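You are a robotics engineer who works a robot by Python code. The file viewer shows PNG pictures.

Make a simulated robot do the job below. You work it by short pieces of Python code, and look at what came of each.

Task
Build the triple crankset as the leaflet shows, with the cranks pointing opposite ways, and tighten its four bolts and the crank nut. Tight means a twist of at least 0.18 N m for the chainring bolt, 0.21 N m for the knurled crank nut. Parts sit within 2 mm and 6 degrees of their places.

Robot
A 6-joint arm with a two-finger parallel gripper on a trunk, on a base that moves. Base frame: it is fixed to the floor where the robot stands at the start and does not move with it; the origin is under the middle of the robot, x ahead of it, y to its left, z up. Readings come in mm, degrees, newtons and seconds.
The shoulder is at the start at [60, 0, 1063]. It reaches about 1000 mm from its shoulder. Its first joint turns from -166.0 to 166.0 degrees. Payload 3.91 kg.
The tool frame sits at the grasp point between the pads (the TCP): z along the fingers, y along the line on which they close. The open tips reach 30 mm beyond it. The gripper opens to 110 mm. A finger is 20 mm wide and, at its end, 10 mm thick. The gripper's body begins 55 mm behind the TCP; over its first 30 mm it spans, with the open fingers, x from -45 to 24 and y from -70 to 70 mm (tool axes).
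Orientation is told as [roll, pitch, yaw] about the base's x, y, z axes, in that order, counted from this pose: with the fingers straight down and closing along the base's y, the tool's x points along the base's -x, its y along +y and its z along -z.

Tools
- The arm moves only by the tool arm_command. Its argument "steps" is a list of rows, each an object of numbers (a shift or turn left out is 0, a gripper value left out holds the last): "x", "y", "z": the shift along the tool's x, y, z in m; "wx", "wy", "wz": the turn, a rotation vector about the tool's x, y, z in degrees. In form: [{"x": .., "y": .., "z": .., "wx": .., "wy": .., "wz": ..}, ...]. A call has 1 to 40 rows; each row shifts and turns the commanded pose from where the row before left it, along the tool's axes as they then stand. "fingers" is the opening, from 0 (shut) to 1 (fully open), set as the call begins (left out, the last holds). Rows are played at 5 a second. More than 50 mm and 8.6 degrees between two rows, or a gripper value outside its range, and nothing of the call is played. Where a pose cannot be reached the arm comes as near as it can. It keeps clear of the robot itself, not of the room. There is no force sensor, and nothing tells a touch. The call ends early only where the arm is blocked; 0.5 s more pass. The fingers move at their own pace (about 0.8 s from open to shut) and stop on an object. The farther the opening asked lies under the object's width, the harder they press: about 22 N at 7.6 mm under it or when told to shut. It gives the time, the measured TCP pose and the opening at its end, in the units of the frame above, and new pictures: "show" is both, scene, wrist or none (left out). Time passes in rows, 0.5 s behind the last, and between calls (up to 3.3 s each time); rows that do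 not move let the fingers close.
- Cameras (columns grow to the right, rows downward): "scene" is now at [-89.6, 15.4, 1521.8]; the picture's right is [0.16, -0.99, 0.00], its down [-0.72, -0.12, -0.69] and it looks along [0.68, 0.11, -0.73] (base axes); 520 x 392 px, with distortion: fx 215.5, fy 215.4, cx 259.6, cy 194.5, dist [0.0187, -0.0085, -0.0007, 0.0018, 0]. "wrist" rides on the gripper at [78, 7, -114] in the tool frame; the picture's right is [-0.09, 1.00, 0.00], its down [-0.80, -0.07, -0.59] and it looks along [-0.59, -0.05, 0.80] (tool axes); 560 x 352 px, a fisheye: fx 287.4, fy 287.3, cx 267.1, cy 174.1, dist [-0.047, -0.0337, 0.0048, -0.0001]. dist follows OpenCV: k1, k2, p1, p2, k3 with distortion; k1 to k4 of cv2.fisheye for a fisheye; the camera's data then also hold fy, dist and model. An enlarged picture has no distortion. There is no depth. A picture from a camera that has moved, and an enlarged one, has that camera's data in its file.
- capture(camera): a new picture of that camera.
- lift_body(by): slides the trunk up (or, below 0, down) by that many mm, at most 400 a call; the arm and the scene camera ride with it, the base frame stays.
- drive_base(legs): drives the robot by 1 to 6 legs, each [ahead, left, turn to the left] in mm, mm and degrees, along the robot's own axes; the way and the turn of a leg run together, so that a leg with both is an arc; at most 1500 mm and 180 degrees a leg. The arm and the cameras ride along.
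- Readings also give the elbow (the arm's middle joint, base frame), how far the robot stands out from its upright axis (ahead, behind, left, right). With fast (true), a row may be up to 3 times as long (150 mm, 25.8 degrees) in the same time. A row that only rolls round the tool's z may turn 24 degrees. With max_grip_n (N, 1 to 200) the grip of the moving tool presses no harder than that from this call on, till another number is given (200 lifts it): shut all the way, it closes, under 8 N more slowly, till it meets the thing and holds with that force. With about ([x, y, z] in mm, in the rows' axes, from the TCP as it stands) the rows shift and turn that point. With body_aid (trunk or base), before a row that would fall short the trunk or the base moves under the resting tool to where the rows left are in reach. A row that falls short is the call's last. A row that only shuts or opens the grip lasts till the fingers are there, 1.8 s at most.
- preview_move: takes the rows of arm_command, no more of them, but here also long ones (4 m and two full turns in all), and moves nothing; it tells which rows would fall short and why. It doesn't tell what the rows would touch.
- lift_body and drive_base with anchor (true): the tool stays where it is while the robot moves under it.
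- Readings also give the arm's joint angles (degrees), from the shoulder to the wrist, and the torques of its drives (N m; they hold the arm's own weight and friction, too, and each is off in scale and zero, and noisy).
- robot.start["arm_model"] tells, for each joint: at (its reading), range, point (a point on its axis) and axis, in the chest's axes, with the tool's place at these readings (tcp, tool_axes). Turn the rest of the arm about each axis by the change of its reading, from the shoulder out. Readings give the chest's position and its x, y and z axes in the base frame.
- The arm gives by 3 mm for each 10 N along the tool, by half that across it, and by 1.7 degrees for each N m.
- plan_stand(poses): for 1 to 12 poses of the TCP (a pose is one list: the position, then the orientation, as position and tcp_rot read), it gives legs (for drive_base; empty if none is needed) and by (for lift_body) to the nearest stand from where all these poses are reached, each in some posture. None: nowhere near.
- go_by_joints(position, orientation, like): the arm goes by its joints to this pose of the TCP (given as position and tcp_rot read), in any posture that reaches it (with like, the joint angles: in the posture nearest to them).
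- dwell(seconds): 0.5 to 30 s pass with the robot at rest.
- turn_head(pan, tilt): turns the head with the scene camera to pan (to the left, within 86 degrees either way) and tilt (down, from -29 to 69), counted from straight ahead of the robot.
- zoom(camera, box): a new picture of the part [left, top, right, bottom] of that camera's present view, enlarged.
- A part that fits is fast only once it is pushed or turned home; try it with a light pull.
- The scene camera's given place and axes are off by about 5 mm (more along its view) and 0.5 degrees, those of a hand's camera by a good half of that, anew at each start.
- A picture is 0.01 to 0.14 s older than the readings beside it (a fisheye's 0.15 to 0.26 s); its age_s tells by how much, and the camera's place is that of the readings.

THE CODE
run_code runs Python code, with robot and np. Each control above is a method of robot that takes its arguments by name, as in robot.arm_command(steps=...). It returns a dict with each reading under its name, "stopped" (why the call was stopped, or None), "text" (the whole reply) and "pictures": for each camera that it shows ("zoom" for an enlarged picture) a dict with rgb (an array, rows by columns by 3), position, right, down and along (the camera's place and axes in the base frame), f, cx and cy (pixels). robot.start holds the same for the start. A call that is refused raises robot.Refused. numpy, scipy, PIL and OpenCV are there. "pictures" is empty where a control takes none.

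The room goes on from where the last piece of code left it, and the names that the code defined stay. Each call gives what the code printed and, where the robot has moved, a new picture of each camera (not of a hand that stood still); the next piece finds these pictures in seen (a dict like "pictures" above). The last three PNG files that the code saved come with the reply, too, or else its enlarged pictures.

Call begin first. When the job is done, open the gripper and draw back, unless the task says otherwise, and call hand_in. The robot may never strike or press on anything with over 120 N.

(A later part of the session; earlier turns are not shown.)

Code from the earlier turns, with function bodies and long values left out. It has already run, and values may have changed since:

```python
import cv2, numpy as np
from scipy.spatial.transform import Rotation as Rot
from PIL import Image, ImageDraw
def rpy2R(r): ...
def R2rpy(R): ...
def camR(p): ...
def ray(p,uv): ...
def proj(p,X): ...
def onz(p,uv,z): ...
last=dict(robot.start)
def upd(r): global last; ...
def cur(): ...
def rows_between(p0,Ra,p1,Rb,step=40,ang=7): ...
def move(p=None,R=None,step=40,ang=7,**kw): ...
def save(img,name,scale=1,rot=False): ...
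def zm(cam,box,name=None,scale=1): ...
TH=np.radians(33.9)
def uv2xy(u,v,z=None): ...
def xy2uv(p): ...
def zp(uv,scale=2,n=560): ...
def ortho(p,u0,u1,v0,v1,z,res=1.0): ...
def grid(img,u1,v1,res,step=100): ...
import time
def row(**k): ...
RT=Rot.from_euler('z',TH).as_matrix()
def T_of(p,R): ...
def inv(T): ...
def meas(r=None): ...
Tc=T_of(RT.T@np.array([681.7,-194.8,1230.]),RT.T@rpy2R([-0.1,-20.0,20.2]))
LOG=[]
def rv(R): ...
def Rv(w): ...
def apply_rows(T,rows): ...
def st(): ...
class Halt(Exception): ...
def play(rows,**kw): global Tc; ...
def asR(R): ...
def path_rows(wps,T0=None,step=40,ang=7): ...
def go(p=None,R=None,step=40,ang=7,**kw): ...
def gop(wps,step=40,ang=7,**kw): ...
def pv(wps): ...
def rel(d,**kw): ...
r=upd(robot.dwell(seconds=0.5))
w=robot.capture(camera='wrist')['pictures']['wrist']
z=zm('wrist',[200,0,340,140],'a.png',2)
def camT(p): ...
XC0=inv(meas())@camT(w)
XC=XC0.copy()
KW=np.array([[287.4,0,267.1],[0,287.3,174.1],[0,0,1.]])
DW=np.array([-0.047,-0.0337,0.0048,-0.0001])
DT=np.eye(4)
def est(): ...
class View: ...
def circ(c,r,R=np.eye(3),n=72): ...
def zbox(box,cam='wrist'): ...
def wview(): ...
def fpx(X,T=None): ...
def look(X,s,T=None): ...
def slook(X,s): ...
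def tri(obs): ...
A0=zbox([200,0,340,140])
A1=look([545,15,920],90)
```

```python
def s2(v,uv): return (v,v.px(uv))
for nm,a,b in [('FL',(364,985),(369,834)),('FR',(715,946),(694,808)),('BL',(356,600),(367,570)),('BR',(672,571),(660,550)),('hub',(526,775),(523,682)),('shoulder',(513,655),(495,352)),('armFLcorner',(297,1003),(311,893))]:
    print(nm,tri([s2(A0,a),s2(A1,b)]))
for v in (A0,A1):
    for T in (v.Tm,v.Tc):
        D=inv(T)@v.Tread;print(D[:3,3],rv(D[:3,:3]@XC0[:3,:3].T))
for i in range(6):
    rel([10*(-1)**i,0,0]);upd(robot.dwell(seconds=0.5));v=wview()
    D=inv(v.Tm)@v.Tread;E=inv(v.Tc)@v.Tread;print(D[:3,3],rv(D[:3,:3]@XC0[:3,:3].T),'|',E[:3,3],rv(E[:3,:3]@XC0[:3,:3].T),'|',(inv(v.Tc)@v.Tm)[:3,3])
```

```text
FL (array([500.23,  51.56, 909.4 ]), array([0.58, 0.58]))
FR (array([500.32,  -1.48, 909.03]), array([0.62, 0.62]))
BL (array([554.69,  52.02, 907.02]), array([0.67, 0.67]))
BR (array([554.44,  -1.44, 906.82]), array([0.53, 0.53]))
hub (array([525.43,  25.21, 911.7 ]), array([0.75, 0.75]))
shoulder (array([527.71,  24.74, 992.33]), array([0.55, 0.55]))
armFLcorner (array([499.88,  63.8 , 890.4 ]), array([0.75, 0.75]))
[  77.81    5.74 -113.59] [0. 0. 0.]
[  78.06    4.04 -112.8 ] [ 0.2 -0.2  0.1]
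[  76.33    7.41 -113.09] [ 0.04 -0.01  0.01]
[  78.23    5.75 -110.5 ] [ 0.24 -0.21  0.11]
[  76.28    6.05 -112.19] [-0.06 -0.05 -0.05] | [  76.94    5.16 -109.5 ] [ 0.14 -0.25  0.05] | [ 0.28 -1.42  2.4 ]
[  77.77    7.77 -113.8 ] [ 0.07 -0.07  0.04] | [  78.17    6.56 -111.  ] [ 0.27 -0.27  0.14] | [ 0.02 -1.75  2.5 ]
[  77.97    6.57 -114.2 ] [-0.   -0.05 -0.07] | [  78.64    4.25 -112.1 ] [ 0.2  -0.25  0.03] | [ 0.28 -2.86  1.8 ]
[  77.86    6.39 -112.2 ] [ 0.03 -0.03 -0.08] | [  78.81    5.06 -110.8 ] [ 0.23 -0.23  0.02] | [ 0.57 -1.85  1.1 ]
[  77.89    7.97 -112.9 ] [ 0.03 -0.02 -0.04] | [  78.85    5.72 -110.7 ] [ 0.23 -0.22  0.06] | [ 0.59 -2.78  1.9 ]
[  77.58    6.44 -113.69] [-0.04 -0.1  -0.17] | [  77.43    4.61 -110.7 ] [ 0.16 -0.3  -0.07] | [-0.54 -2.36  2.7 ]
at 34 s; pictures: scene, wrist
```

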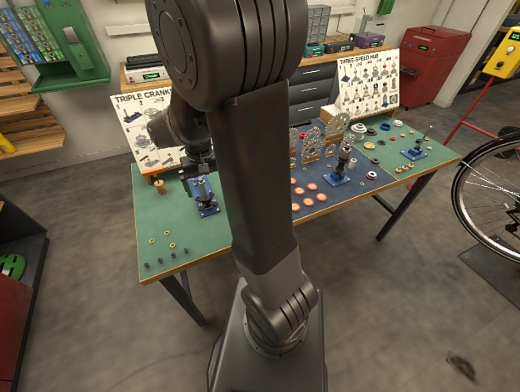

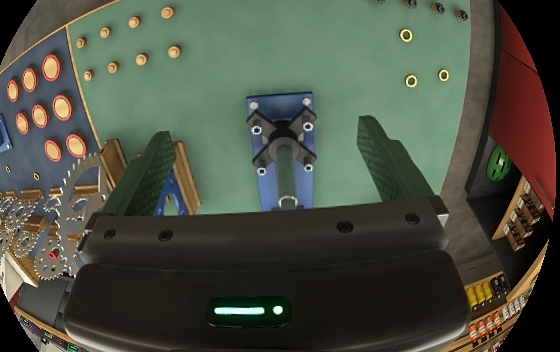

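```python
from scipy.optimize import least_squares
from scipy import ndimage as ndi
def patch(v,c,h,res=0.1,R=np.eye(3),img=None):
    g=np.arange(-h,h+res/2,res);A,B=np.meshgrid(g,g,indexing='ij')
    X=np.array(c,float)+np.stack([A,B,0*A],-1)@R.T
    return v.sample(X,img),g
def feat(v,kind):
    a=v.rgb.astype(np.float32)
    if kind=='lum': return a.mean(2)
    if kind=='dark': return -a.mean(2)+255
    if kind=='min': return a.min(2)
    if kind=='R': return a[...,0].copy()
    if kind=='RB': return a[...,0]-a[...,2]
    if kind=='RG': return a[...,0]-a[...,1]
def find_ring(v,c,ri,ro,kind='lum',search=6,R=np.eye(3),refine=True,w=0.8,res=None):
    F=feat(v,kind);res=res or max(0.15,ro/40)
    b=max(0.8,(ro-ri)*0.6) if ri>0 else ro*0.25
    P,g=patch(v,c,search+ro+b+res,res,R,F)
    k=np.arange(-int((ro+b)/res),int((ro+b)/res)+1)*res;rr=np.hypot(*np.meshgrid(k,k))
    pos=(rr<=ro)&(rr>=ri);neg=(~pos)&(rr<=ro+b)&(rr>=ri-b)
    K=(pos/pos.sum()-neg/neg.sum()).astype(np.float32)
    C=cv2.matchTemplate(P,K,cv2.TM_CCORR);i,j=np.unravel_index(C.argmax(),C.shape);o=(len(k)-1)//2
    c=np.array(c,float)+R@np.array([g[i+o],g[j+o],0]);info=dict(score=float(C.max()))
    if refine:
        rs=[ro]+([ri] if ri>0 else []);sg=[-1,1]
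        c,rs,inf=fit_edges(v,c,rs,sg[:len(rs)],F,w,R);info.update(inf);info['r']=np.array(rs)
    return c,info
def fit_edges(v,c,rs,sg,F,w=0.8,R=np.eye(3),angs=None,fixr=False,its=2):
    a=np.linspace(0,2*np.pi,90,endpoint=False) if angs is None else np.radians(angs)
    rs=list(rs);c=np.array(c,float)
    for it in range(its):
        E=[];I=[];G=[]
        for n,(r,s) in enumerate(zip(rs,sg)):
            t=np.linspace(-w,w,41);rad=r+t
            X=c+np.stack([np.outer(np.cos(a),rad),np.outer(np.sin(a),rad),np.zeros((len(a),41))],-1)@R.T
            Pp=v.sample(X,F);D=ndi.gaussian_filter1d(Pp,2.0,axis=1,order=1,mode='nearest')
            D=np.abs(D) if s==0 else D*s
            k=D[:,1:-1].argmax(1)+1;ii=np.arange(len(a));y0,y1,y2=D[ii,k-1],D[ii,k],D[ii,k+1]
            den=y0-2*y1+y2;off=np.clip(np.where(den<-1e-9,0.5*(y0-y2)/np.minimum(den,-1e-9),0),-1,1)
            rr=r+(k+off-20)*w/20;ok=(y1>0.3*np.percentile(y1,75))&(y1>0)
            E.append(np.c_[rr*np.cos(a),rr*np.sin(a)][ok]);I.append(np.full(ok.sum(),n))
        E=np.vstack(E);I=np.concatenate(I)
        if len(E)<6: return c,rs,dict(rms=9,n=0)
        f=lambda x:np.hypot(E[:,0]-x[0],E[:,1]-x[1])-(np.array(rs) if fixr else x[2:])[I]
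        sol=least_squares(f,[0,0]+([] if fixr else rs),loss='cauchy',f_scale=w/10)
        c=c+R@np.array([sol.x[0],sol.x[1],0])
        if not fixr: rs=list(sol.x[2:])
    return c,rs,dict(rms=round(float(np.median(abs(sol.fun))),3),n=int((abs(sol.fun)<w/4).sum()))
POST=np.array([[500.3,51.6,908],[500.3,-1.5,908],[554.5,52,908],[554.5,-1.4,908]])
for v in (A0,A1):
    for p in POST: print(find_ring(v,p,3,4.5,'min'))
v=wview()
for uv in [(406,35),(412,81),(444,75)]:
    X=v.onz(uv,854);z=look(X,25);print(X,find_ring(z,X,5,8,'RB'))
z.show('a.png')
for uv in [(167,13),(141,23),(105,33),(81,43),(175,52),(141,58),(113,68),(88,76),(53,68),(62,108),(77,148)]: print(v.onz(uv,858))
z=look(v.onz((150,35),858),70);z.show('b.png')
```

```text
(array([500.7 ,  52.63, 908.  ]), {'score': 92.58090209960938, 'rms': 0.019, 'n': 179, 'r': array([4.54, 3.61])})
(array([500.73,  -0.98, 908.  ]), {'score': 99.24951934814453, 'rms': 0.013, 'n': 178, 'r': array([4.54, 3.59])})
(array([554.18,  52.61, 908.  ]), {'score': 105.4413833618164, 'rms': 0.023, 'n': 177, 'r': array([4.57, 3.55])})
(array([554.15,  -0.91, 908.  ]), {'score': 108.04847717285156, 'rms': 0.021, 'n': 180, 'r': array([4.57, 3.54])})
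(array([500.89,  51.32, 908.  ]), {'score': 110.49698638916016, 'rms': 0.026, 'n': 164, 'r': array([4.56, 3.54])})
(array([500.78,  -2.18, 908.  ]), {'score': 109.62677001953125, 'rms': 0.023, 'n': 168, 'r': array([4.55, 3.54])})
(array([553.99,  51.29, 908.  ]), {'score': 106.42884826660156, 'rms': 0.032, 'n': 156, 'r': array([4.53, 3.54])})
(array([553.87,  -2.09, 908.  ]), {'score': 108.09587097167969, 'rms': 0.037, 'n': 168, 'r': array([4.51, 3.55])})
[406.09 183.12 854.  ] (array([406.63, 183.65, 854.  ]), {'score': 65.71973419189453, 'rms': 0.012, 'n': 180, 'r': array([8.51, 5.42])})
[466.99 195.51 854.  ] (array([467.58, 194.74, 854.  ]), {'score': 52.907867431640625, 'rms': 0.019, 'n': 180, 'r': array([8.5 , 5.38])})
[454.93 247.88 854.  ] (array([455.71, 247.81, 854.  ]), {'score': 57.94155502319336, 'rms': 0.024, 'n': 180, 'r': array([8.52, 5.39])})
[362.28 -90.55 858.  ]
[ 365.74 -124.67  858.  ]
[ 362.69 -177.44  858.  ]
[ 362.64 -219.79  858.  ]
[411.88 -88.85 858.  ]
[ 409.59 -133.37  858.  ]
[ 412.35 -176.36  858.  ]
[ 412.11 -220.31  858.  ]
[ 379.34 -285.79  858.  ]
[ 445.35 -289.9   858.  ]
[ 516.35 -288.84  858.  ]
at 34 s; pictures: a.png, b.png
```

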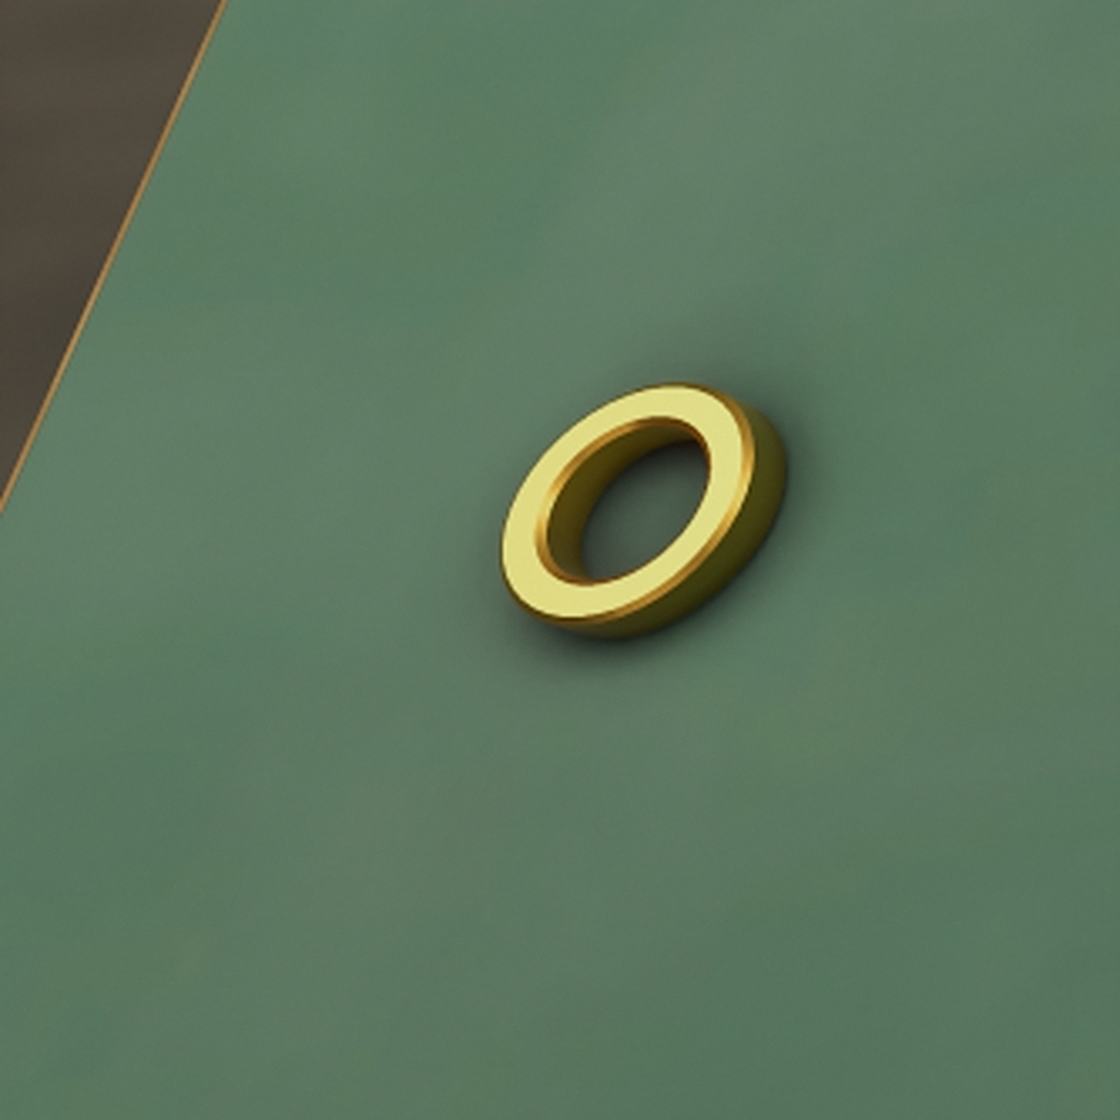

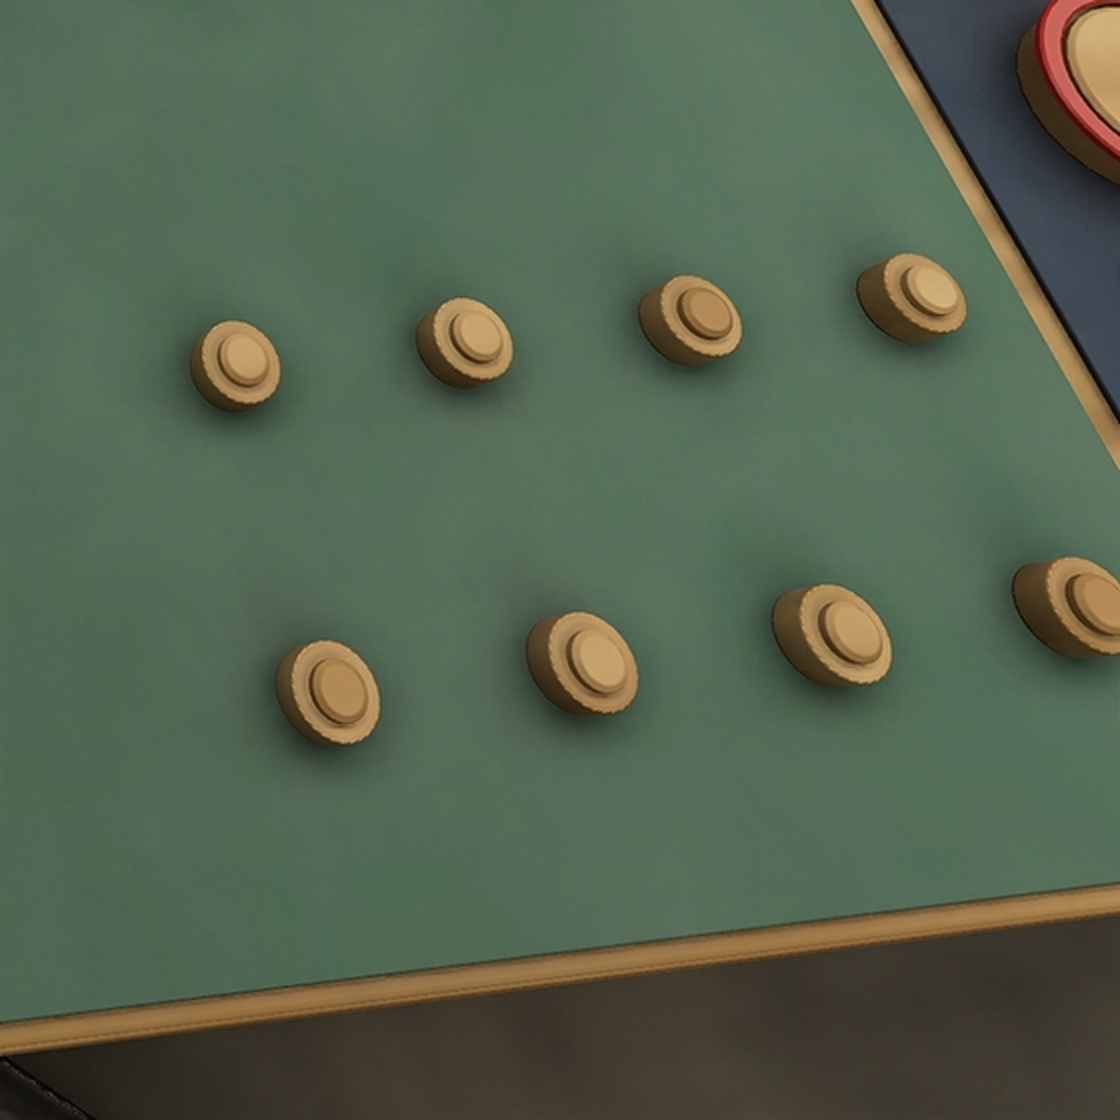

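```python
FE={'pFL':([500.8,52,908],3.55,4.55,'min'),'pFR':([500.8,-1.5,908],3.55,4.55,'min'),'pBL':([554,52,908],3.55,4.55,'min'),'pBR':([554,-1.5,908],3.55,4.55,'min'),
 's1':([406.6,183.6,854],5.4,8.5,'lum'),'s2':([467.6,194.7,854],5.4,8.5,'lum'),'s3':([455.7,247.8,854],5.4,8.5,'lum'),
 'r1':([377,-290,862],18,22,'RG'),'r2':([446,-290,862],18,22,'RG'),'r3':([516,-290,862],18,22,'RG')}
def visible(X,m=8):
    q,c=fpx(X);q=q[0]
    if c[0,2]<20 or not(m<q[0]<560-m and m<q[1]<195-m): return False
    if np.hypot(q[0]-267,q[1]-174)>270: return False
    if q[1]>120-m and (95-m<q[0]<178+m or 355-m<q[0]<445+m): return False
    return True
CAL=[]
def collect():
    upd(robot.dwell(seconds=0.7));obs={};vs=[]
    for grp,s in ((['pFL','pFR','pBL','pBR'],48),(['s1','s2','s3'],60),(['r1','r2','r3'],110)):
        vis=[k for k in grp if visible(FE[k][0])]
        if not vis: continue
        v=look(np.mean([FE[k][0] for k in vis],0),s);vs.append(v)
        for k in vis:
            c,inf=find_ring(v,*FE[k],search=8)
            if inf['n']>120: obs[k]=(v.rc(v.proj(c)),inf,c)
    CAL.append(dict(obs=obs,v=vs[0],vs=vs))
    print(len(CAL),Tc[:3,3],R2rpy(Tc[:3,:3]),{k:(o[1]['n'],o[1]['rms']) for k,o in obs.items()})
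t0=time.time();collect();print(time.time()-t0)
print(CAL[-1]['obs'])
go([440,15,1130]);collect()
for yaw,pos in [(30,[440,-20,1130]),(70,[500,-60,1140]),(110,[500,-80,1150]),(0,[400,30,1150]),(-35,[420,110,1130]),(-75,[470,200,1130]),(-110,[500,220,1130])]:
    go(pos,[0,0,yaw]);collect()
st()
```

```text
1 [ 440.   15. 1060.] [-0.  0. -0.] {'pFL': (166, 0.016), 'pFR': (166, 0.016), 'pBL': (158, 0.024), 'pBR': (163, 0.018), 's1': (165, 0.021), 's2': (160, 0.028)}
3.819885492324829
{'pFL': (array([ 0.14, -0.16,  0.98]), {'score': 132.92596435546875, 'rms': 0.016, 'n': 166, 'r': array([4.54, 3.59])}, array([499.69,  51.18, 908.  ])), 'pFR': (array([-0.04, -0.15,  0.99]), {'score': 130.09925842285156, 'rms': 0.016, 'n': 166, 'r': array([4.53, 3.58])}, array([499.57,  -2.33, 908.  ])), 'pBL': (array([ 0.14, -0.02,  0.99]), {'score': 123.61476135253906, 'rms': 0.024, 'n': 158, 'r': array([4.52, 3.57])}, array([552.84,  51.16, 908.  ])), 'pBR': (array([-0.02, -0.01,  1.  ]), {'score': 122.24458312988281, 'rms': 0.018, 'n': 163, 'r': array([4.51, 3.57])}, array([552.66,  -2.24, 908.  ])), 's1': (array([ 0.46, -0.46,  0.76]), {'score': 98.58401489257812, 'rms': 0.021, 'n': 165, 'r': array([8.04, 5.89])}, array([406.59, 183.85, 854.  ])), 's2': (array([ 0.48, -0.31,  0.82]), {'score': 102.71998596191406, 'rms': 0.028, 'n': 160, 'r': array([8.03, 5.87])}, array([467.65, 194.93, 854.  ]))}
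2 [ 440.   15. 1130.] [-0.  0. -0.] {'pFL': (173, 0.017), 'pFR': (179, 0.016), 'pBL': (177, 0.022), 'pBR': (176, 0.022), 's1': (165, 0.017), 's2': (165, 0.024)}
3 [ 440.  -20. 1130.] [ 0.  0. 30.] {'pFL': (159, 0.02), 'pFR': (177, 0.019), 'pBR': (173, 0.021)}
4 [ 500.  -60. 1140.] [ 0.  0. 70.] {'pFL': (146, 0.03), 'pFR': (158, 0.023), 'pBL': (146, 0.03), 'pBR': (150, 0.025)}
5 [ 500.  -80. 1150.] [  0.   0. 110.] {'pFL': (136, 0.039), 'pFR': (147, 0.026), 'pBL': (143, 0.032), 'pBR': (153, 0.02)}
6 [ 400.   30. 1150.] [-0.  0. -0.] {'pFL': (176, 0.018), 'pFR': (176, 0.023), 'pBL': (173, 0.026), 'pBR': (175, 0.026), 's1': (171, 0.024), 's2': (164, 0.029), 's3': (154, 0.032)}
7 [ 420.  110. 1130.] [  0.   0. -35.] {'pFL': (178, 0.021), 'pFR': (178, 0.023), 'pBL': (176, 0.022), 's1': (180, 0.011), 's2': (180, 0.017), 's3': (180, 0.017)}
8 [ 470.  200. 1130.] [  0.   0. -75.] {'pFL': (167, 0.029), 'pBL': (162, 0.027), 's1': (180, 0.017), 's2': (180, 0.016), 's3': (180, 0.013)}
9 [ 500.  220. 1130.] [   0.    0. -110.] {'pFL': (156, 0.028), 's2': (180, 0.021), 's3': (180, 0.018)}
t56 cmd [ 500.  220. 1130.] [   0.    0. -110.] | meas-cmd [ 0.92 -1.31  0.1 ] [-0.32 -0.31  0.  ] gap 109.7 J [-70.4, 29.6, 0.0, 72.7, -0.3, 77.6, 146.6]
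at 56 s; pictures: scene, wrist, 116_zoom.png, 119_zoom.png, 120_zoom.png
```

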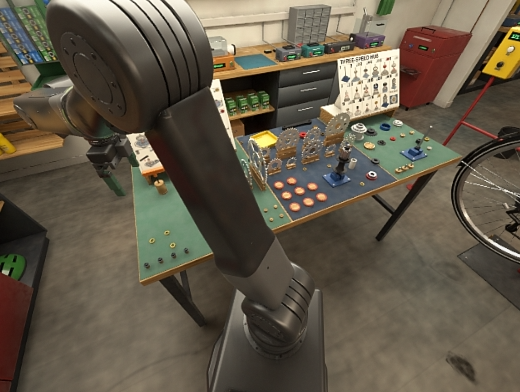

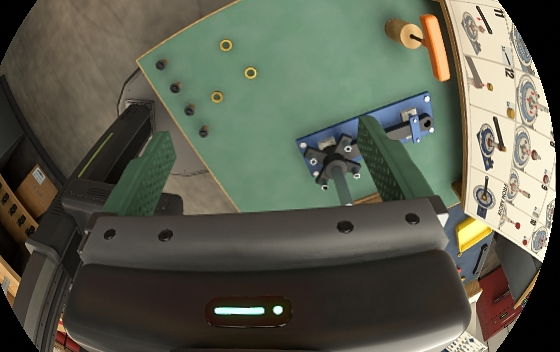

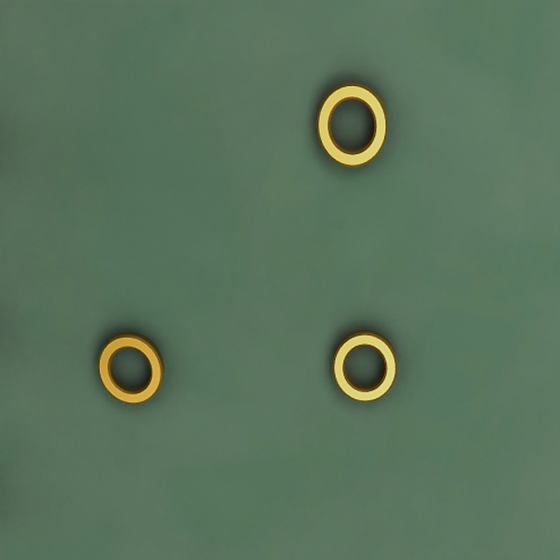

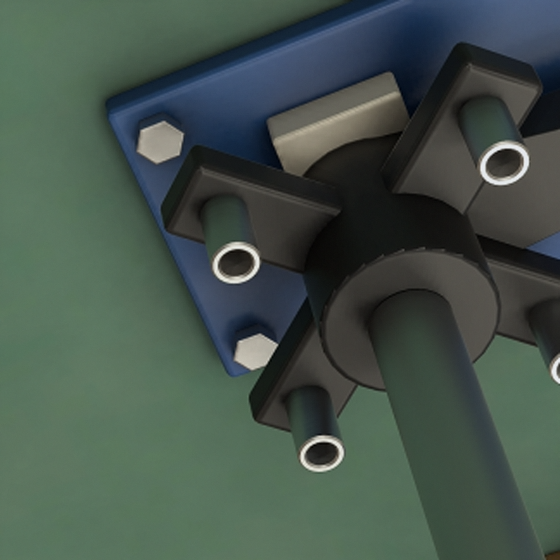

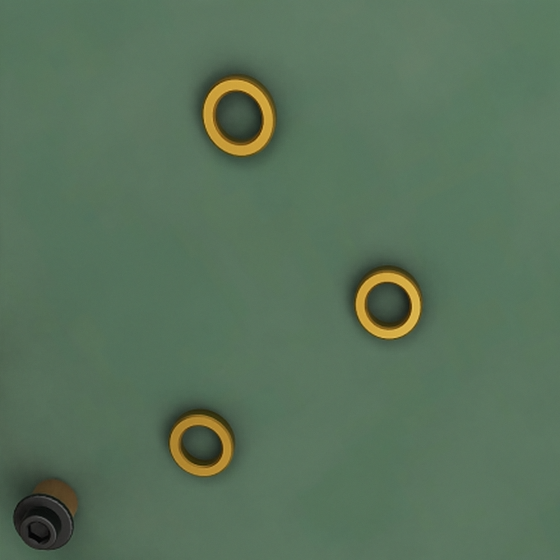

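```python
def turn(deg,step=20,**kw):
    n=int(np.ceil(abs(deg)/step));return play([row(wz=deg/n)]*n,**kw)
go([480,110,1170],[0,0,-110]);collect()
for k in range(6):
    turn(-47);collect()
st()
turn(172)
for pos,rp in [([400,110,1130],[0,-15,0]),([540,110,1130],[0,20,0]),([450,180,1130],[-20,0,0]),([450,30,1130],[20,0,0]),([430,110,1060],[0,0,0])]:
    go(pos,rp);collect()
st()
```

```text
10 [ 480.  110. 1170.] [   0.    0. -110.] {'pFL': (180, 0.017), 'pFR': (178, 0.025), 'pBL': (180, 0.021), 'pBR': (169, 0.025), 's1': (150, 0.022)}
11 [ 480.  110. 1170.] [  0.   0. -63.] {'pFL': (179, 0.02), 'pFR': (179, 0.021), 'pBL': (179, 0.019)}
12 [ 480.  110. 1170.] [  0.   0. -16.] {'pFL': (180, 0.02), 'pFR': (180, 0.02), 'pBL': (178, 0.023), 's2': (180, 0.018)}
13 [ 480.  110. 1170.] [ 0.  0. 31.] {'pFL': (180, 0.017), 'pFR': (180, 0.017), 'pBL': (175, 0.02), 'pBR': (170, 0.02), 's1': (165, 0.018), 's2': (174, 0.021), 's3': (160, 0.027)}
14 [ 480.  110. 1170.] [ 0.  0. 78.] {'pFL': (180, 0.014), 'pBL': (180, 0.018), 's1': (151, 0.032), 's2': (164, 0.025), 's3': (156, 0.04)}
15 [ 480.  110. 1170.] [  0.   0. 125.] {'pFL': (180, 0.012), 's1': (128, 0.091), 's2': (154, 0.032)}
16 [ 480.  110. 1170.] [  0.   0. 172.] {'pFL': (180, 0.017), 'pFR': (180, 0.015), 's1': (126, 0.091), 's2': (148, 0.034), 's3': (143, 0.034)}
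t68 cmd [ 480.  110. 1170.] [  0.   0. 172.] | meas-cmd [-0.2  -1.82 -1.5 ] [-0.23 -0.17 -0.  ] gap 109.7 J [-60.5, 19.9, 0.0, 79.9, -0.3, 80.1, -145.3]
17 [ 400.  110. 1130.] [ -0. -15.   0.] {'pFL': (171, 0.026), 'pFR': (175, 0.025), 'pBL': (171, 0.033), 'pBR': (156, 0.041), 's2': (169, 0.02), 's3': (153, 0.032)}
18 [ 540.  110. 1130.] [ 0. 20.  0.] {'pFL': (180, 0.021), 'pFR': (180, 0.018), 'pBL': (180, 0.018), 'pBR': (180, 0.025), 's1': (144, 0.02), 's2': (163, 0.016), 's3': (159, 0.019)}
19 [ 450.  180. 1130.] [-20.   0.  -0.] {'pFL': (170, 0.024), 'pFR': (159, 0.031), 'pBL': (162, 0.028), 's1': (180, 0.012), 's2': (180, 0.019), 's3': (180, 0.015)}
20 [ 450.   30. 1130.] [20.  0. -0.] {'pFL': (172, 0.018), 'pBL': (172, 0.022), 'pBR': (172, 0.02), 's1': (161, 0.021), 'r2': (144, 0.087), 'r3': (138, 0.098)}
21 [ 430.  110. 1060.] [-0.  0.  0.] {'pFL': (169, 0.019), 'pBL': (175, 0.021), 's1': (179, 0.013), 's2': (174, 0.017), 's3': (164, 0.022)}
t82 cmd [ 430.  110. 1060.] [-0.  0.  0.] | meas-cmd [-0.24 -2.05 -1.  ] [-0.4 -0.3 -0.1] gap 109.7 J [-63.6, 21.0, 0.0, 98.1, -0.4, 60.8, 30.0]
at 82 s; pictures: scene, wrist, 174_zoom.png, 175_zoom.png, 176_zoom.png
```

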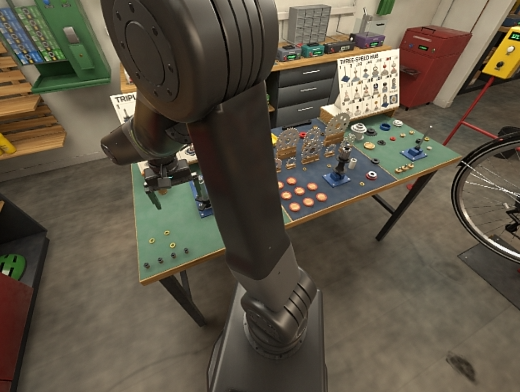

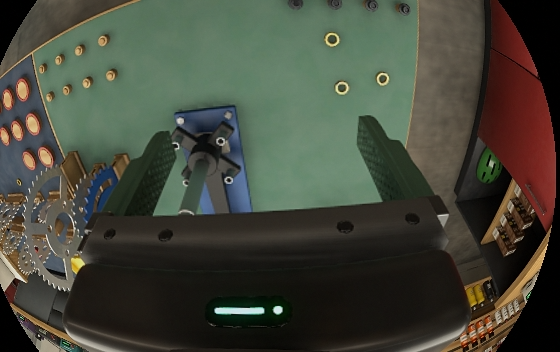

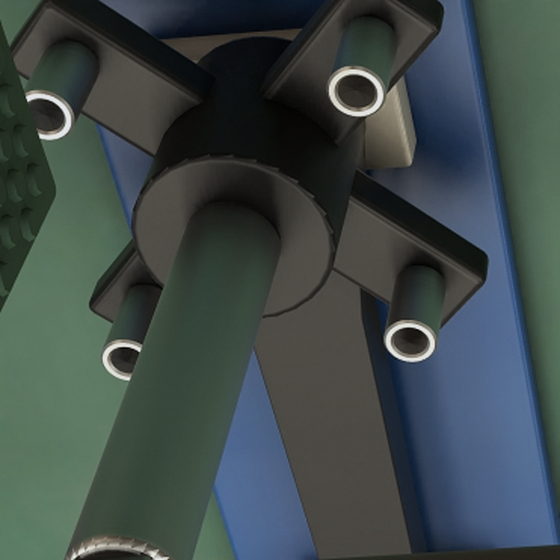

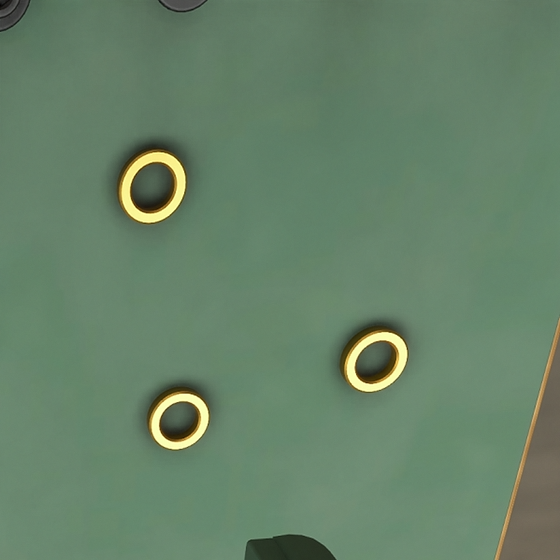

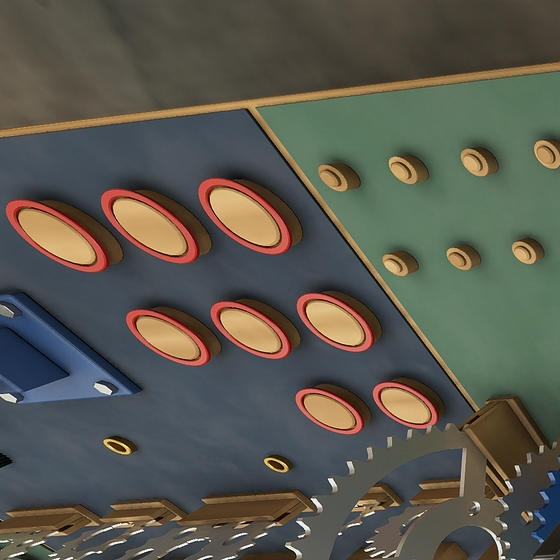

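```python
keys=['pFL','pFR','pBL','pBR','s1','s2','s3']
def T6(x): return T_of(x[:3],Rv(x[3:6]))
def ba(mode):
    n=len(CAL)
    def unpack(x): return XC0@T6(x[:6]),x[6:6+21].reshape(7,3),x[27:27+6*n].reshape(n,6),x[-6:]
    def f(x):
        X,P,D,off=unpack(x);res=[]
        for i,c in enumerate(CAL):
            v=c['v'];d=D[i];T=T_of(v.Tc[:3,3]+d[:3],Rv(d[3:])@v.Tc[:3,:3]);C=T@X
            for k,o in c['obs'].items():
                if k not in keys: continue
                q=(P[keys.index(k)]-C[:3,3])@C[:3,:3];res+=list((q/np.linalg.norm(q)-o[0])/0.00015)
            if 'm' in mode:
                res+=list((T[:3,3]-v.Tm[:3,3])/0.6)+list(rv(T[:3,:3]@v.Tm[:3,:3].T)/0.1)
                Cn=T@XC0@T6(off);res+=list((Cn[:3,3]-v.Tread[:3,3])/0.6)+list(rv(Cn[:3,:3]@v.Tread[:3,:3].T)/0.1)
            if 'c' in mode:
                res+=list((d[:3]-D[:,:3].mean(0))/0.7)+list((d[3:]-D[:,3:].mean(0))/0.08)
        res+=list(x[:3]/4)+list(off/5)
        return np.array(res)
    x0=np.r_[np.zeros(6),np.ravel([FE[k][0] for k in keys]),np.zeros(6*n),np.zeros(6)]
    s=least_squares(f,x0,loss='soft_l1',f_scale=2);X,P,D,off=unpack(s.x)
    cov=np.linalg.pinv(s.jac.T@s.jac)
    print(mode,'cost',s.cost,len(s.fun),'X',X[:3,3],s.x[3:6],'sd',np.sqrt(np.diag(cov))[:6],'off',off);print(P)
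    return X,P,D
X,P,D=ba('mc')
for c,d in zip(CAL,D):
    v=c['v'];print(v.Tc[:3,3],R2rpy(v.Tc[:3,:3]).round(),len(c['obs']),d,'|',v.Tm[:3,3]-v.Tc[:3,3]-d[:3])
```

```text
mc cost 148.81163135910214 699 X [  81.42    8.85 -115.08] [-0.59  0.15 -0.3 ] sd [0.29 0.53 0.83 0.04 0.06 0.07] off [ 1.2  -1.14  0.05 -0.19  0.08 -0.1 ]
[[500.69  52.24 907.66]
 [500.89  -1.52 907.67]
 [554.47  52.44 907.71]
 [554.68  -1.32 907.71]
 [406.99 183.5  854.33]
 [467.88 195.03 854.6 ]
 [455.72 247.69 854.56]]
[ 440.   15. 1060.] [-0.  0. -0.] 6 [ 1.   -2.04 -2.13 -0.14 -0.16 -0.11] | [-0.47 -0.32 -0.57]
[ 440.   15. 1130.] [-0.  0. -0.] 6 [-2.54  0.06 -0.35 -0.2  -0.13 -0.12] | [-0.26  0.31 -0.75]
[ 440.  -20. 1130.] [ 0.  0. 30.] 3 [ 0.46 -2.25 -0.19 -0.15 -0.3  -0.17] | [ 0.2   0.48 -0.51]
[ 500.  -60. 1140.] [ 0.  0. 70.] 4 [ 0.8  -2.54 -0.06 -0.1  -0.39 -0.02] | [0.09 0.04 0.36]
[ 500.  -80. 1150.] [  0.   0. 110.] 4 [ 0.34 -1.26  0.28 -0.06 -0.29 -0.05] | [ 0.31 -0.23 -0.18]
[ 400.   30. 1150.] [-0.  0. -0.] 7 [-0.63 -1.45 -0.23 -0.09 -0.34 -0.04] | [ 0.4  -0.19 -0.07]
[ 420.  110. 1130.] [  0.   0. -35.] 6 [ 0.83 -1.97 -0.76 -0.34 -0.33  0.09] | [-0.54  0.51 -0.64]
[ 470.  200. 1130.] [  0.   0. -75.] 5 [-0.07 -1.84 -1.23 -0.31 -0.17  0.08] | [-0.95  0.06  0.83]
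[ 500.  220. 1130.] [   0.    0. -110.] 3 [ 0.5  -1.38  0.27 -0.23 -0.25 -0.01] | [ 0.42  0.07 -0.17]
[ 480.  110. 1170.] [   0.    0. -110.] 5 [-1.84 -0.33  2.   -0.22 -0.2  -0.04] | [-0.93  0.24  0.2 ]
[ 480.  110. 1170.] [  0.   0. -63.] 3 [-0.71 -1.42 -0.15 -0.18 -0.22  0.11] | [-0.6   0.11  0.35]
[ 480.  110. 1170.] [  0.   0. -16.] 4 [-0.54 -1.49  0.34 -0.13 -0.23 -0.09] | [-0.57 -0.07  0.26]
[ 480.  110. 1170.] [ 0.  0. 31.] 7 [-0.04 -1.8  -0.88 -0.15 -0.21  0.21] | [ 0.2  -0.74  0.18]
[ 480.  110. 1170.] [ 0.  0. 78.] 5 [-0.28 -2.05 -1.21 -0.12 -0.05  0.02] | [ 0.19 -0.32  0.01]
[ 480.  110. 1170.] [  0.   0. 125.] 3 [-0.7  -1.99 -0.19 -0.21 -0.23 -0.04] | [-0.55  0.4   0.19]
[ 480.  110. 1170.] [  0.   0. 172.] 5 [-0.57 -2.09 -1.01 -0.25 -0.17 -0.05] | [ 0.37  0.27 -0.49]
[ 400.  110. 1130.] [ -0. -15.   0.] 6 [-1.91 -2.91 -2.86 -0.3  -0.2   0.23] | [-0.75 -0.6  -0.24]
[ 540.  110. 1130.] [ 0. 20.  0.] 7 [-0.44 -2.96 -2.2  -0.22 -0.2  -0.08] | [-0.13  0.95 -0.4 ]
[ 450.  180. 1130.] [-20.   0.  -0.] 6 [-1.33 -3.72  0.4  -0.3  -0.2  -0.05] | [ 0.2  -0.44  0.3 ]
[ 450.   30. 1130.] [20.  0. -0.] 6 [-2.17 -3.27 -0.45 -0.23 -0.13 -0.07] | [ 0.71 -1.28  0.95]
[ 430.  110. 1060.] [-0.  0.  0.] 5 [-0.08 -2.45 -1.38 -0.3  -0.26 -0.04] | [-0.16  0.4   0.38]
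at 82 s; pictures: none, as the robot has not moved
```

```python
XC=X.copy();XRD=XC0@T6(np.array([1.2,-1.14,0.05,-0.19,0.08,-0.1]))
POST=P[:4].copy();SP=P[4:].copy();CEN=POST.mean(0);print(CEN,np.linalg.norm(POST-CEN,axis=1),np.degrees(np.arctan2(*(POST-CEN)[:,1::-1].T)))
for k,p in zip(keys,P): FE[k]=(p,)+FE[k][1:]
dm=D.mean(0);print(dm)
Tc=T_of(Tc[:3,3]+dm[:3],Rv(dm[3:])@Tc[:3,:3])
def grip(mm,n=5,**kw): return play([row(x=0)]*n,fingers=float(np.clip(mm/110,0,1)),**kw)
def tl(X): return np.array(X,float)@est()[:3,:3].T+est()[:3,3]
go([430,110,1060],[0,0,0])
FV=[]
for g in (70,30,0):
    grip(g,6);st()
    v=look(tl([0,0,15]),50);FV.append(v)
    gp=last['finger_gap']/2
    cur_=[tl([[-10,s*gp,-20],[-10,s*gp,30],[10,s*gp,30],[10,s*gp,-20]]) for s in(1,-1)]
    v.show('g%d.png'%g,curves=cur_,pts=[tl([0,0,0])])
```

```text
[527.68  25.46 907.69] [38.02 38.03 38.03 38.03] [ 135.23 -134.8    45.21  -44.77]
[-0.47 -1.96 -0.57 -0.2  -0.22 -0.01]
t84 cmd [ 430.  110. 1060.] [ 0.  0. -0.] | meas-cmd [ 0.72  0.44 -1.1 ] [-0.1  0.2 -0.1] gap 69.9 J [-63.7, 21.3, 0.0, 97.5, 0.1, 61.4, 29.8]
t86 cmd [ 430.  110. 1060.] [ 0.  0. -0.] | meas-cmd [-0.6  -1.69 -1.5 ] [ 0.3  0.  -0. ] gap 30.0 J [-63.5, 21.2, 0.0, 97.7, 0.4, 61.0, 29.5]
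t88 cmd [ 430.  110. 1060.] [ 0.  0. -0.] | meas-cmd [-0.32 -1.63 -1.  ] [ 0.3  0.  -0. ] gap 0.0 J [-63.5, 21.2, 0.0, 97.6, 0.3, 61.1, 29.5]
at 88 s; pictures: scene, wrist, g70.png, g30.png, g0.png
```

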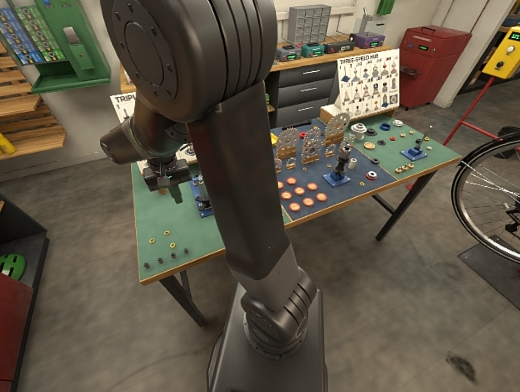

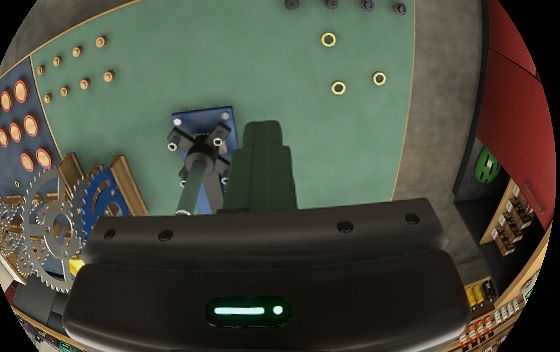

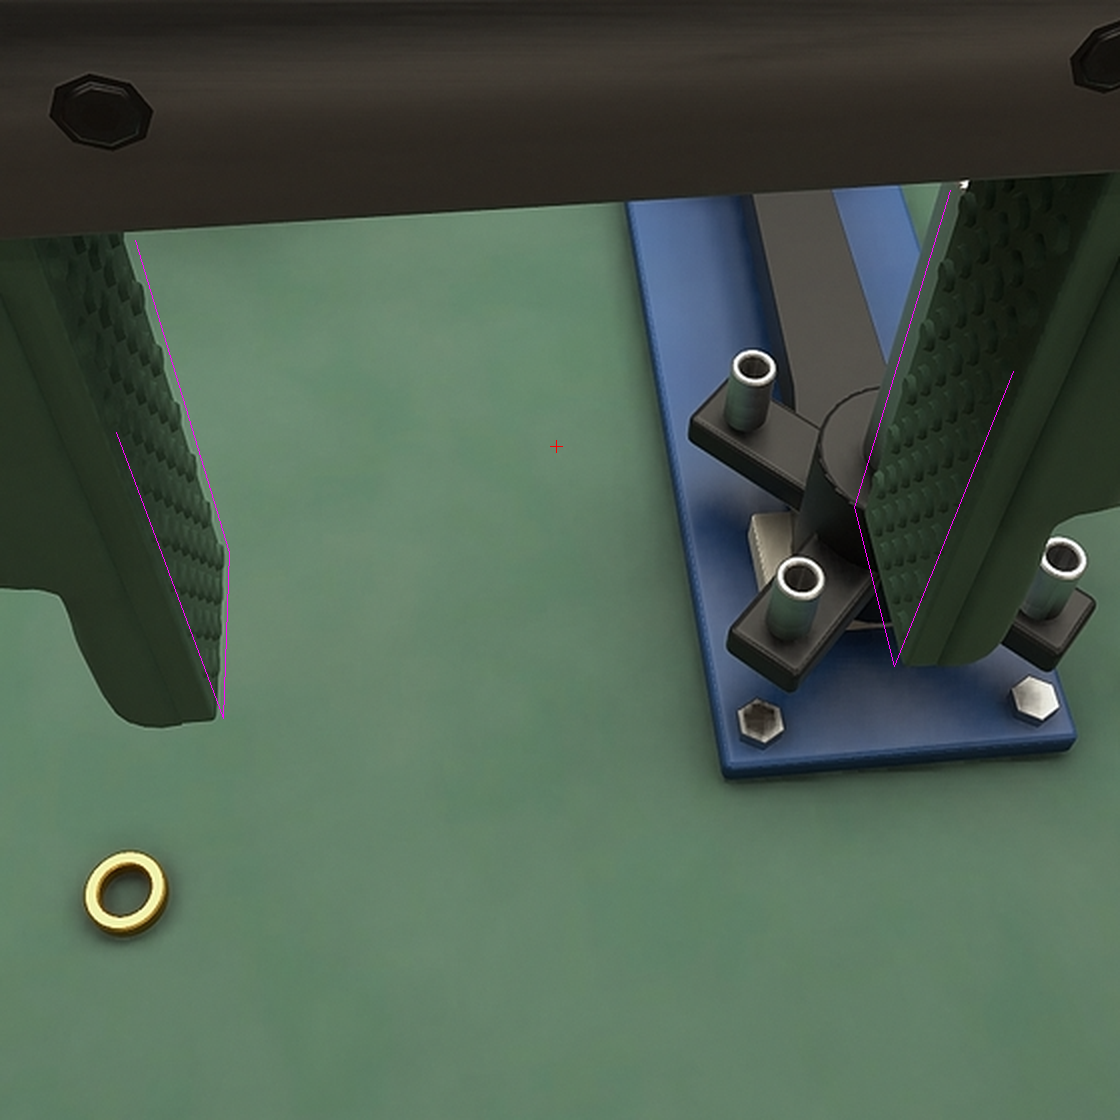

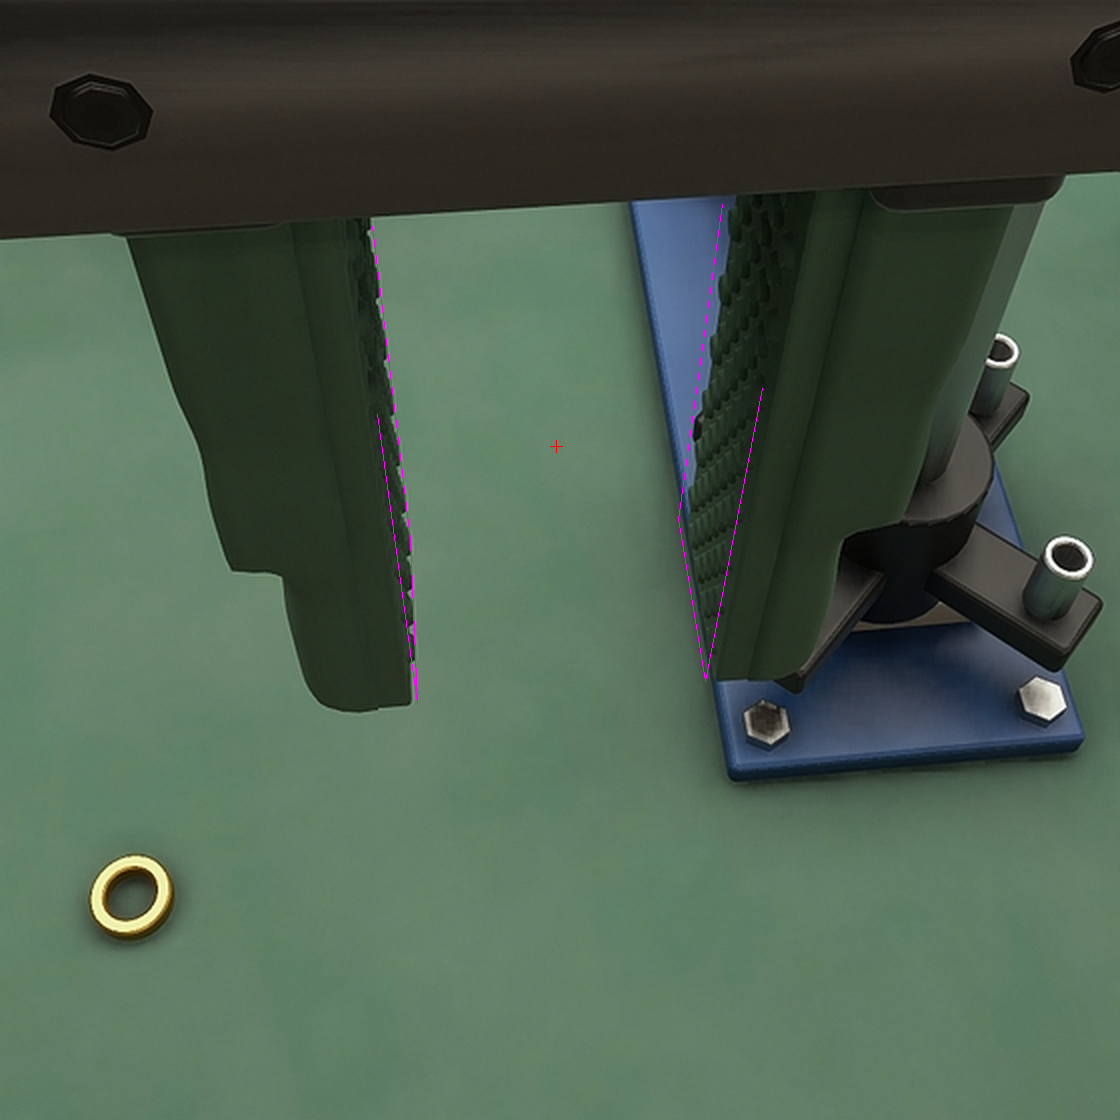

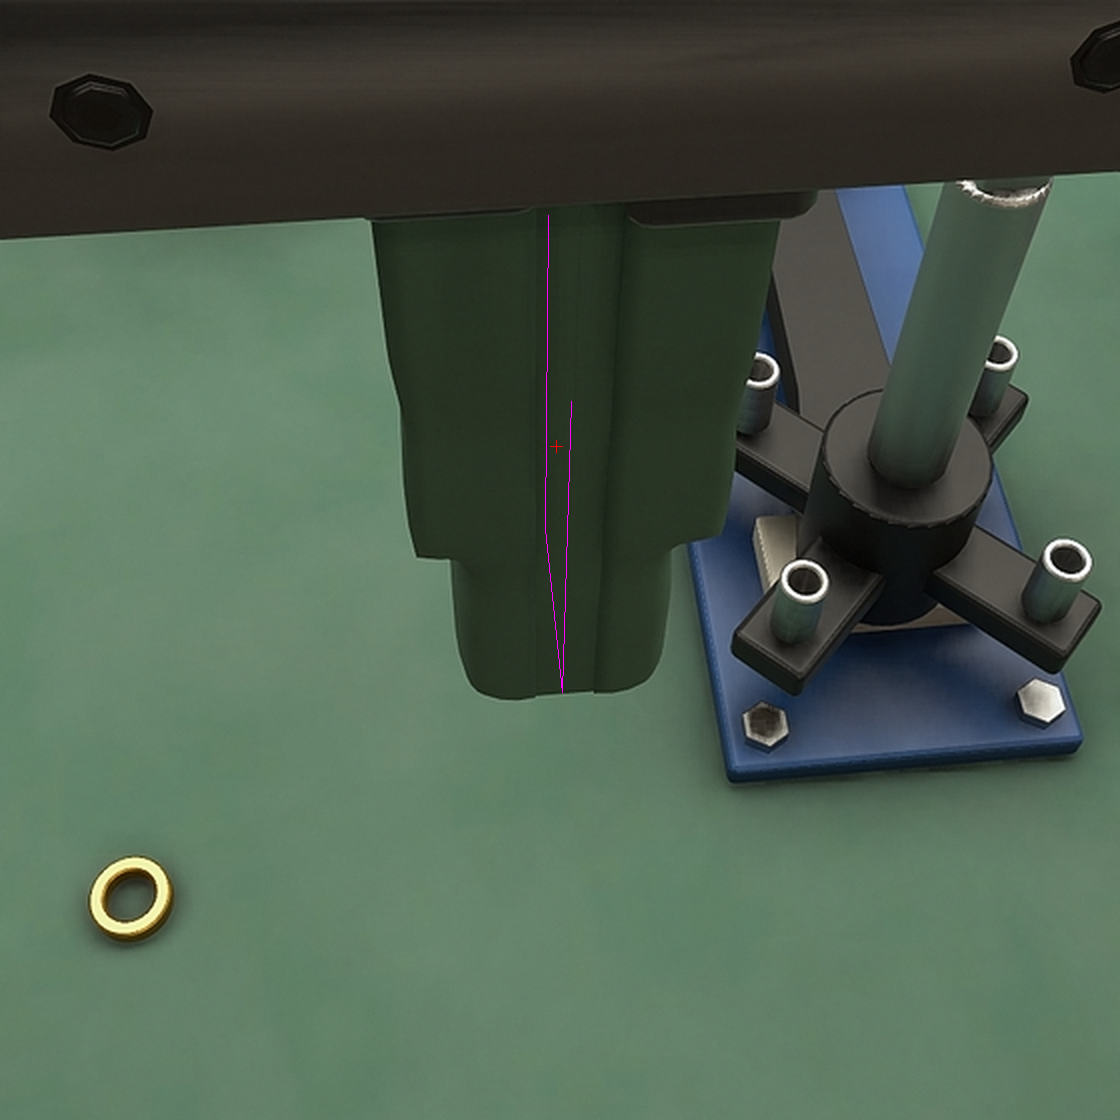

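```python
def pnp(obs,T0,sp=2.0,sr=0.2,sig=0.0002):
    def mk(x): return T_of(T0[:3,3]+x[:3],Rv(x[3:])@T0[:3,:3])
    def f(x):
        C=mk(x)@XC;r=[]
        for Pw,d in obs:
            q=(Pw-C[:3,3])@C[:3,:3];r+=list((q/np.linalg.norm(q)-d)/sig)
        return np.r_[r,x[:3]/sp,x[3:]/sr]
    s=least_squares(f,np.zeros(6),loss='soft_l1',f_scale=2)
    return mk(s.x),float(np.abs(s.fun[:-6]).max())
def loc(show=None,pr=True,nmin=110,s=46,search=4):
    global DT
    v=look(CEN,s);obs=[]
    for p in POST:
        c,inf=find_ring(v,p,3.55,4.55,'min',search=search)
        if inf['n']>nmin and abs(inf['r'][0]-4.55)<0.2 and abs(inf['r'][1]-3.56)<0.25: obs.append((p,v.rc(v.proj(c))))
    if len(obs)<2: print('loc: only',len(obs));return v
    T,e=pnp(obs,Tc);DT=T@inv(Tc);v.T=T@XC
    if pr: print('loc n',len(obs),'e%.1f'%e,'tip',tl([0,0,30]),'tip-cmd',tl([0,0,30])-(Tc@[0,0,30,1])[:3],'rot',rv(DT[:3,:3]))
    if show: v.show(show)
    return v
def wait(s=0.5): return upd(robot.dwell(seconds=s))
grip(110)
go([470,25,1070]);loc()
for i in range(3): wait(0.5);loc()
for i in range(2): grip(110,3);loc()
for d in ([.5,0,0],[.5,0,0],[.5,0,0],[-.5,0,0],[-.5,0,0],[-.5,0,0],[0,.5,0],[0,.5,0],[0,.5,0],[0,-.5,0],[0,-.5,0],[0,-.5,0],[0,0,-.5],[0,0,-.5],[0,0,-.5],[0,0,.5],[0,0,.5],[0,0,.5]):
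    rel(d);wait(0.5);print(d,end=' ');v=loc()
v.show('a.png',1)
```

```text
loc n 4 e0.3 tip [ 468.63   27.44 1040.64] tip-cmd [-1.37  2.44  0.64] rot [ 0.17  0.05 -0.  ]
loc n 4 e0.1 tip [ 471.22   23.55 1040.93] tip-cmd [ 1.22 -1.45  0.93] rot [-0.03 -0.03 -0.01]
loc n 4 e0.1 tip [ 471.01   23.69 1041.23] tip-cmd [ 1.01 -1.31  1.23] rot [-0.03 -0.04  0.  ]
loc n 4 e0.1 tip [ 471.14   23.66 1040.88] tip-cmd [ 1.14 -1.34  0.88] rot [-0.04 -0.03 -0.01]
loc n 4 e0.1 tip [ 471.17   23.66 1040.87] tip-cmd [ 1.17 -1.34  0.87] rot [-0.03 -0.03 -0.  ]
loc n 4 e0.0 tip [ 471.01   23.7  1041.2 ] tip-cmd [ 1.01 -1.3   1.2 ] rot [-0.03 -0.05 -0.  ]
[0.5, 0, 0] loc n 4 e0.1 tip [ 470.77   23.72 1040.28] tip-cmd [ 0.27 -1.28  0.28] rot [-0.03 -0.01 -0.  ]
[0.5, 0, 0] loc n 4 e0.1 tip [ 471.25   23.39 1039.8 ] tip-cmd [ 0.25 -1.61 -0.2 ] rot [-0.04 -0.02 -0.01]
[0.5, 0, 0] loc n 4 e0.1 tip [ 472.06   23.99 1040.38] tip-cmd [ 0.56 -1.01  0.38] rot [-0.03 -0.02 -0.  ]
[-0.5, 0, 0] loc n 4 e0.1 tip [ 471.54   24.08 1040.09] tip-cmd [ 0.54 -0.92  0.09] rot [-0.02 -0.02  0.  ]
[-0.5, 0, 0] loc n 4 e0.1 tip [ 470.64   24.27 1040.08] tip-cmd [ 0.14 -0.73  0.08] rot [-0.03 -0.02  0.  ]
[-0.5, 0, 0] loc n 4 e0.1 tip [ 470.6    24.27 1040.25] tip-cmd [ 0.6  -0.73  0.25] rot [-0.02 -0.03  0.  ]
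[0, 0.5, 0] loc n 4 e0.1 tip [ 470.59   25.83 1039.53] tip-cmd [ 0.59  0.33 -0.47] rot [-0.01 -0.01  0.02]
[0, 0.5, 0] loc n 4 e0.1 tip [ 470.61   25.79 1039.58] tip-cmd [ 0.61 -0.21 -0.42] rot [-0.01 -0.02  0.01]
[0, 0.5, 0] loc n 4 e0.1 tip [ 470.53   26.81 1040.06] tip-cmd [0.53 0.31 0.06] rot [-0.   -0.04  0.01]
[0, -0.5, 0] loc n 4 e0.1 tip [ 470.7    25.56 1040.22] tip-cmd [ 0.7  -0.44  0.22] rot [-0.02 -0.04  0.  ]
[0, -0.5, 0] loc n 4 e0.0 tip [ 471.1    25.26 1040.05] tip-cmd [ 1.1  -0.24  0.05] rot [-0.01 -0.02  0.01]
[0, -0.5, 0] loc n 4 e0.1 tip [ 470.36   24.38 1040.09] tip-cmd [ 0.36 -0.62  0.09] rot [-0.02 -0.01 -0.01]
[0, 0, -0.5] loc n 4 e0.1 tip [ 470.19   24.23 1039.51] tip-cmd [ 0.19 -0.77  0.01] rot [-0.02 -0.02  0.  ]
[0, 0, -0.5] loc n 4 e0.0 tip [ 470.37   24.16 1039.03] tip-cmd [ 0.37 -0.84  0.03] rot [-0.02 -0.   -0.  ]
[0, 0, -0.5] loc n 4 e0.1 tip [ 470.7    23.85 1038.82] tip-cmd [ 0.7  -1.15  0.32] rot [-0.02 -0.03  0.  ]
[0, 0, 0.5] loc n 4 e0.1 tip [ 470.23   23.94 1039.32] tip-cmd [ 0.23 -1.06  0.32] rot [-0.02 -0.02  0.  ]
[0, 0, 0.5] loc n 4 e0.1 tip [ 469.65   24.55 1040.14] tip-cmd [-0.35 -0.45  0.64] rot [-0.02 -0.03  0.  ]
[0, 0, 0.5] loc n 4 e0.1 tip [ 469.6    24.58 1040.31] tip-cmd [-0.4  -0.42  0.31] rot [-0.01 -0.03  0.01]
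at 112 s; pictures: scene, wrist, a.png
```

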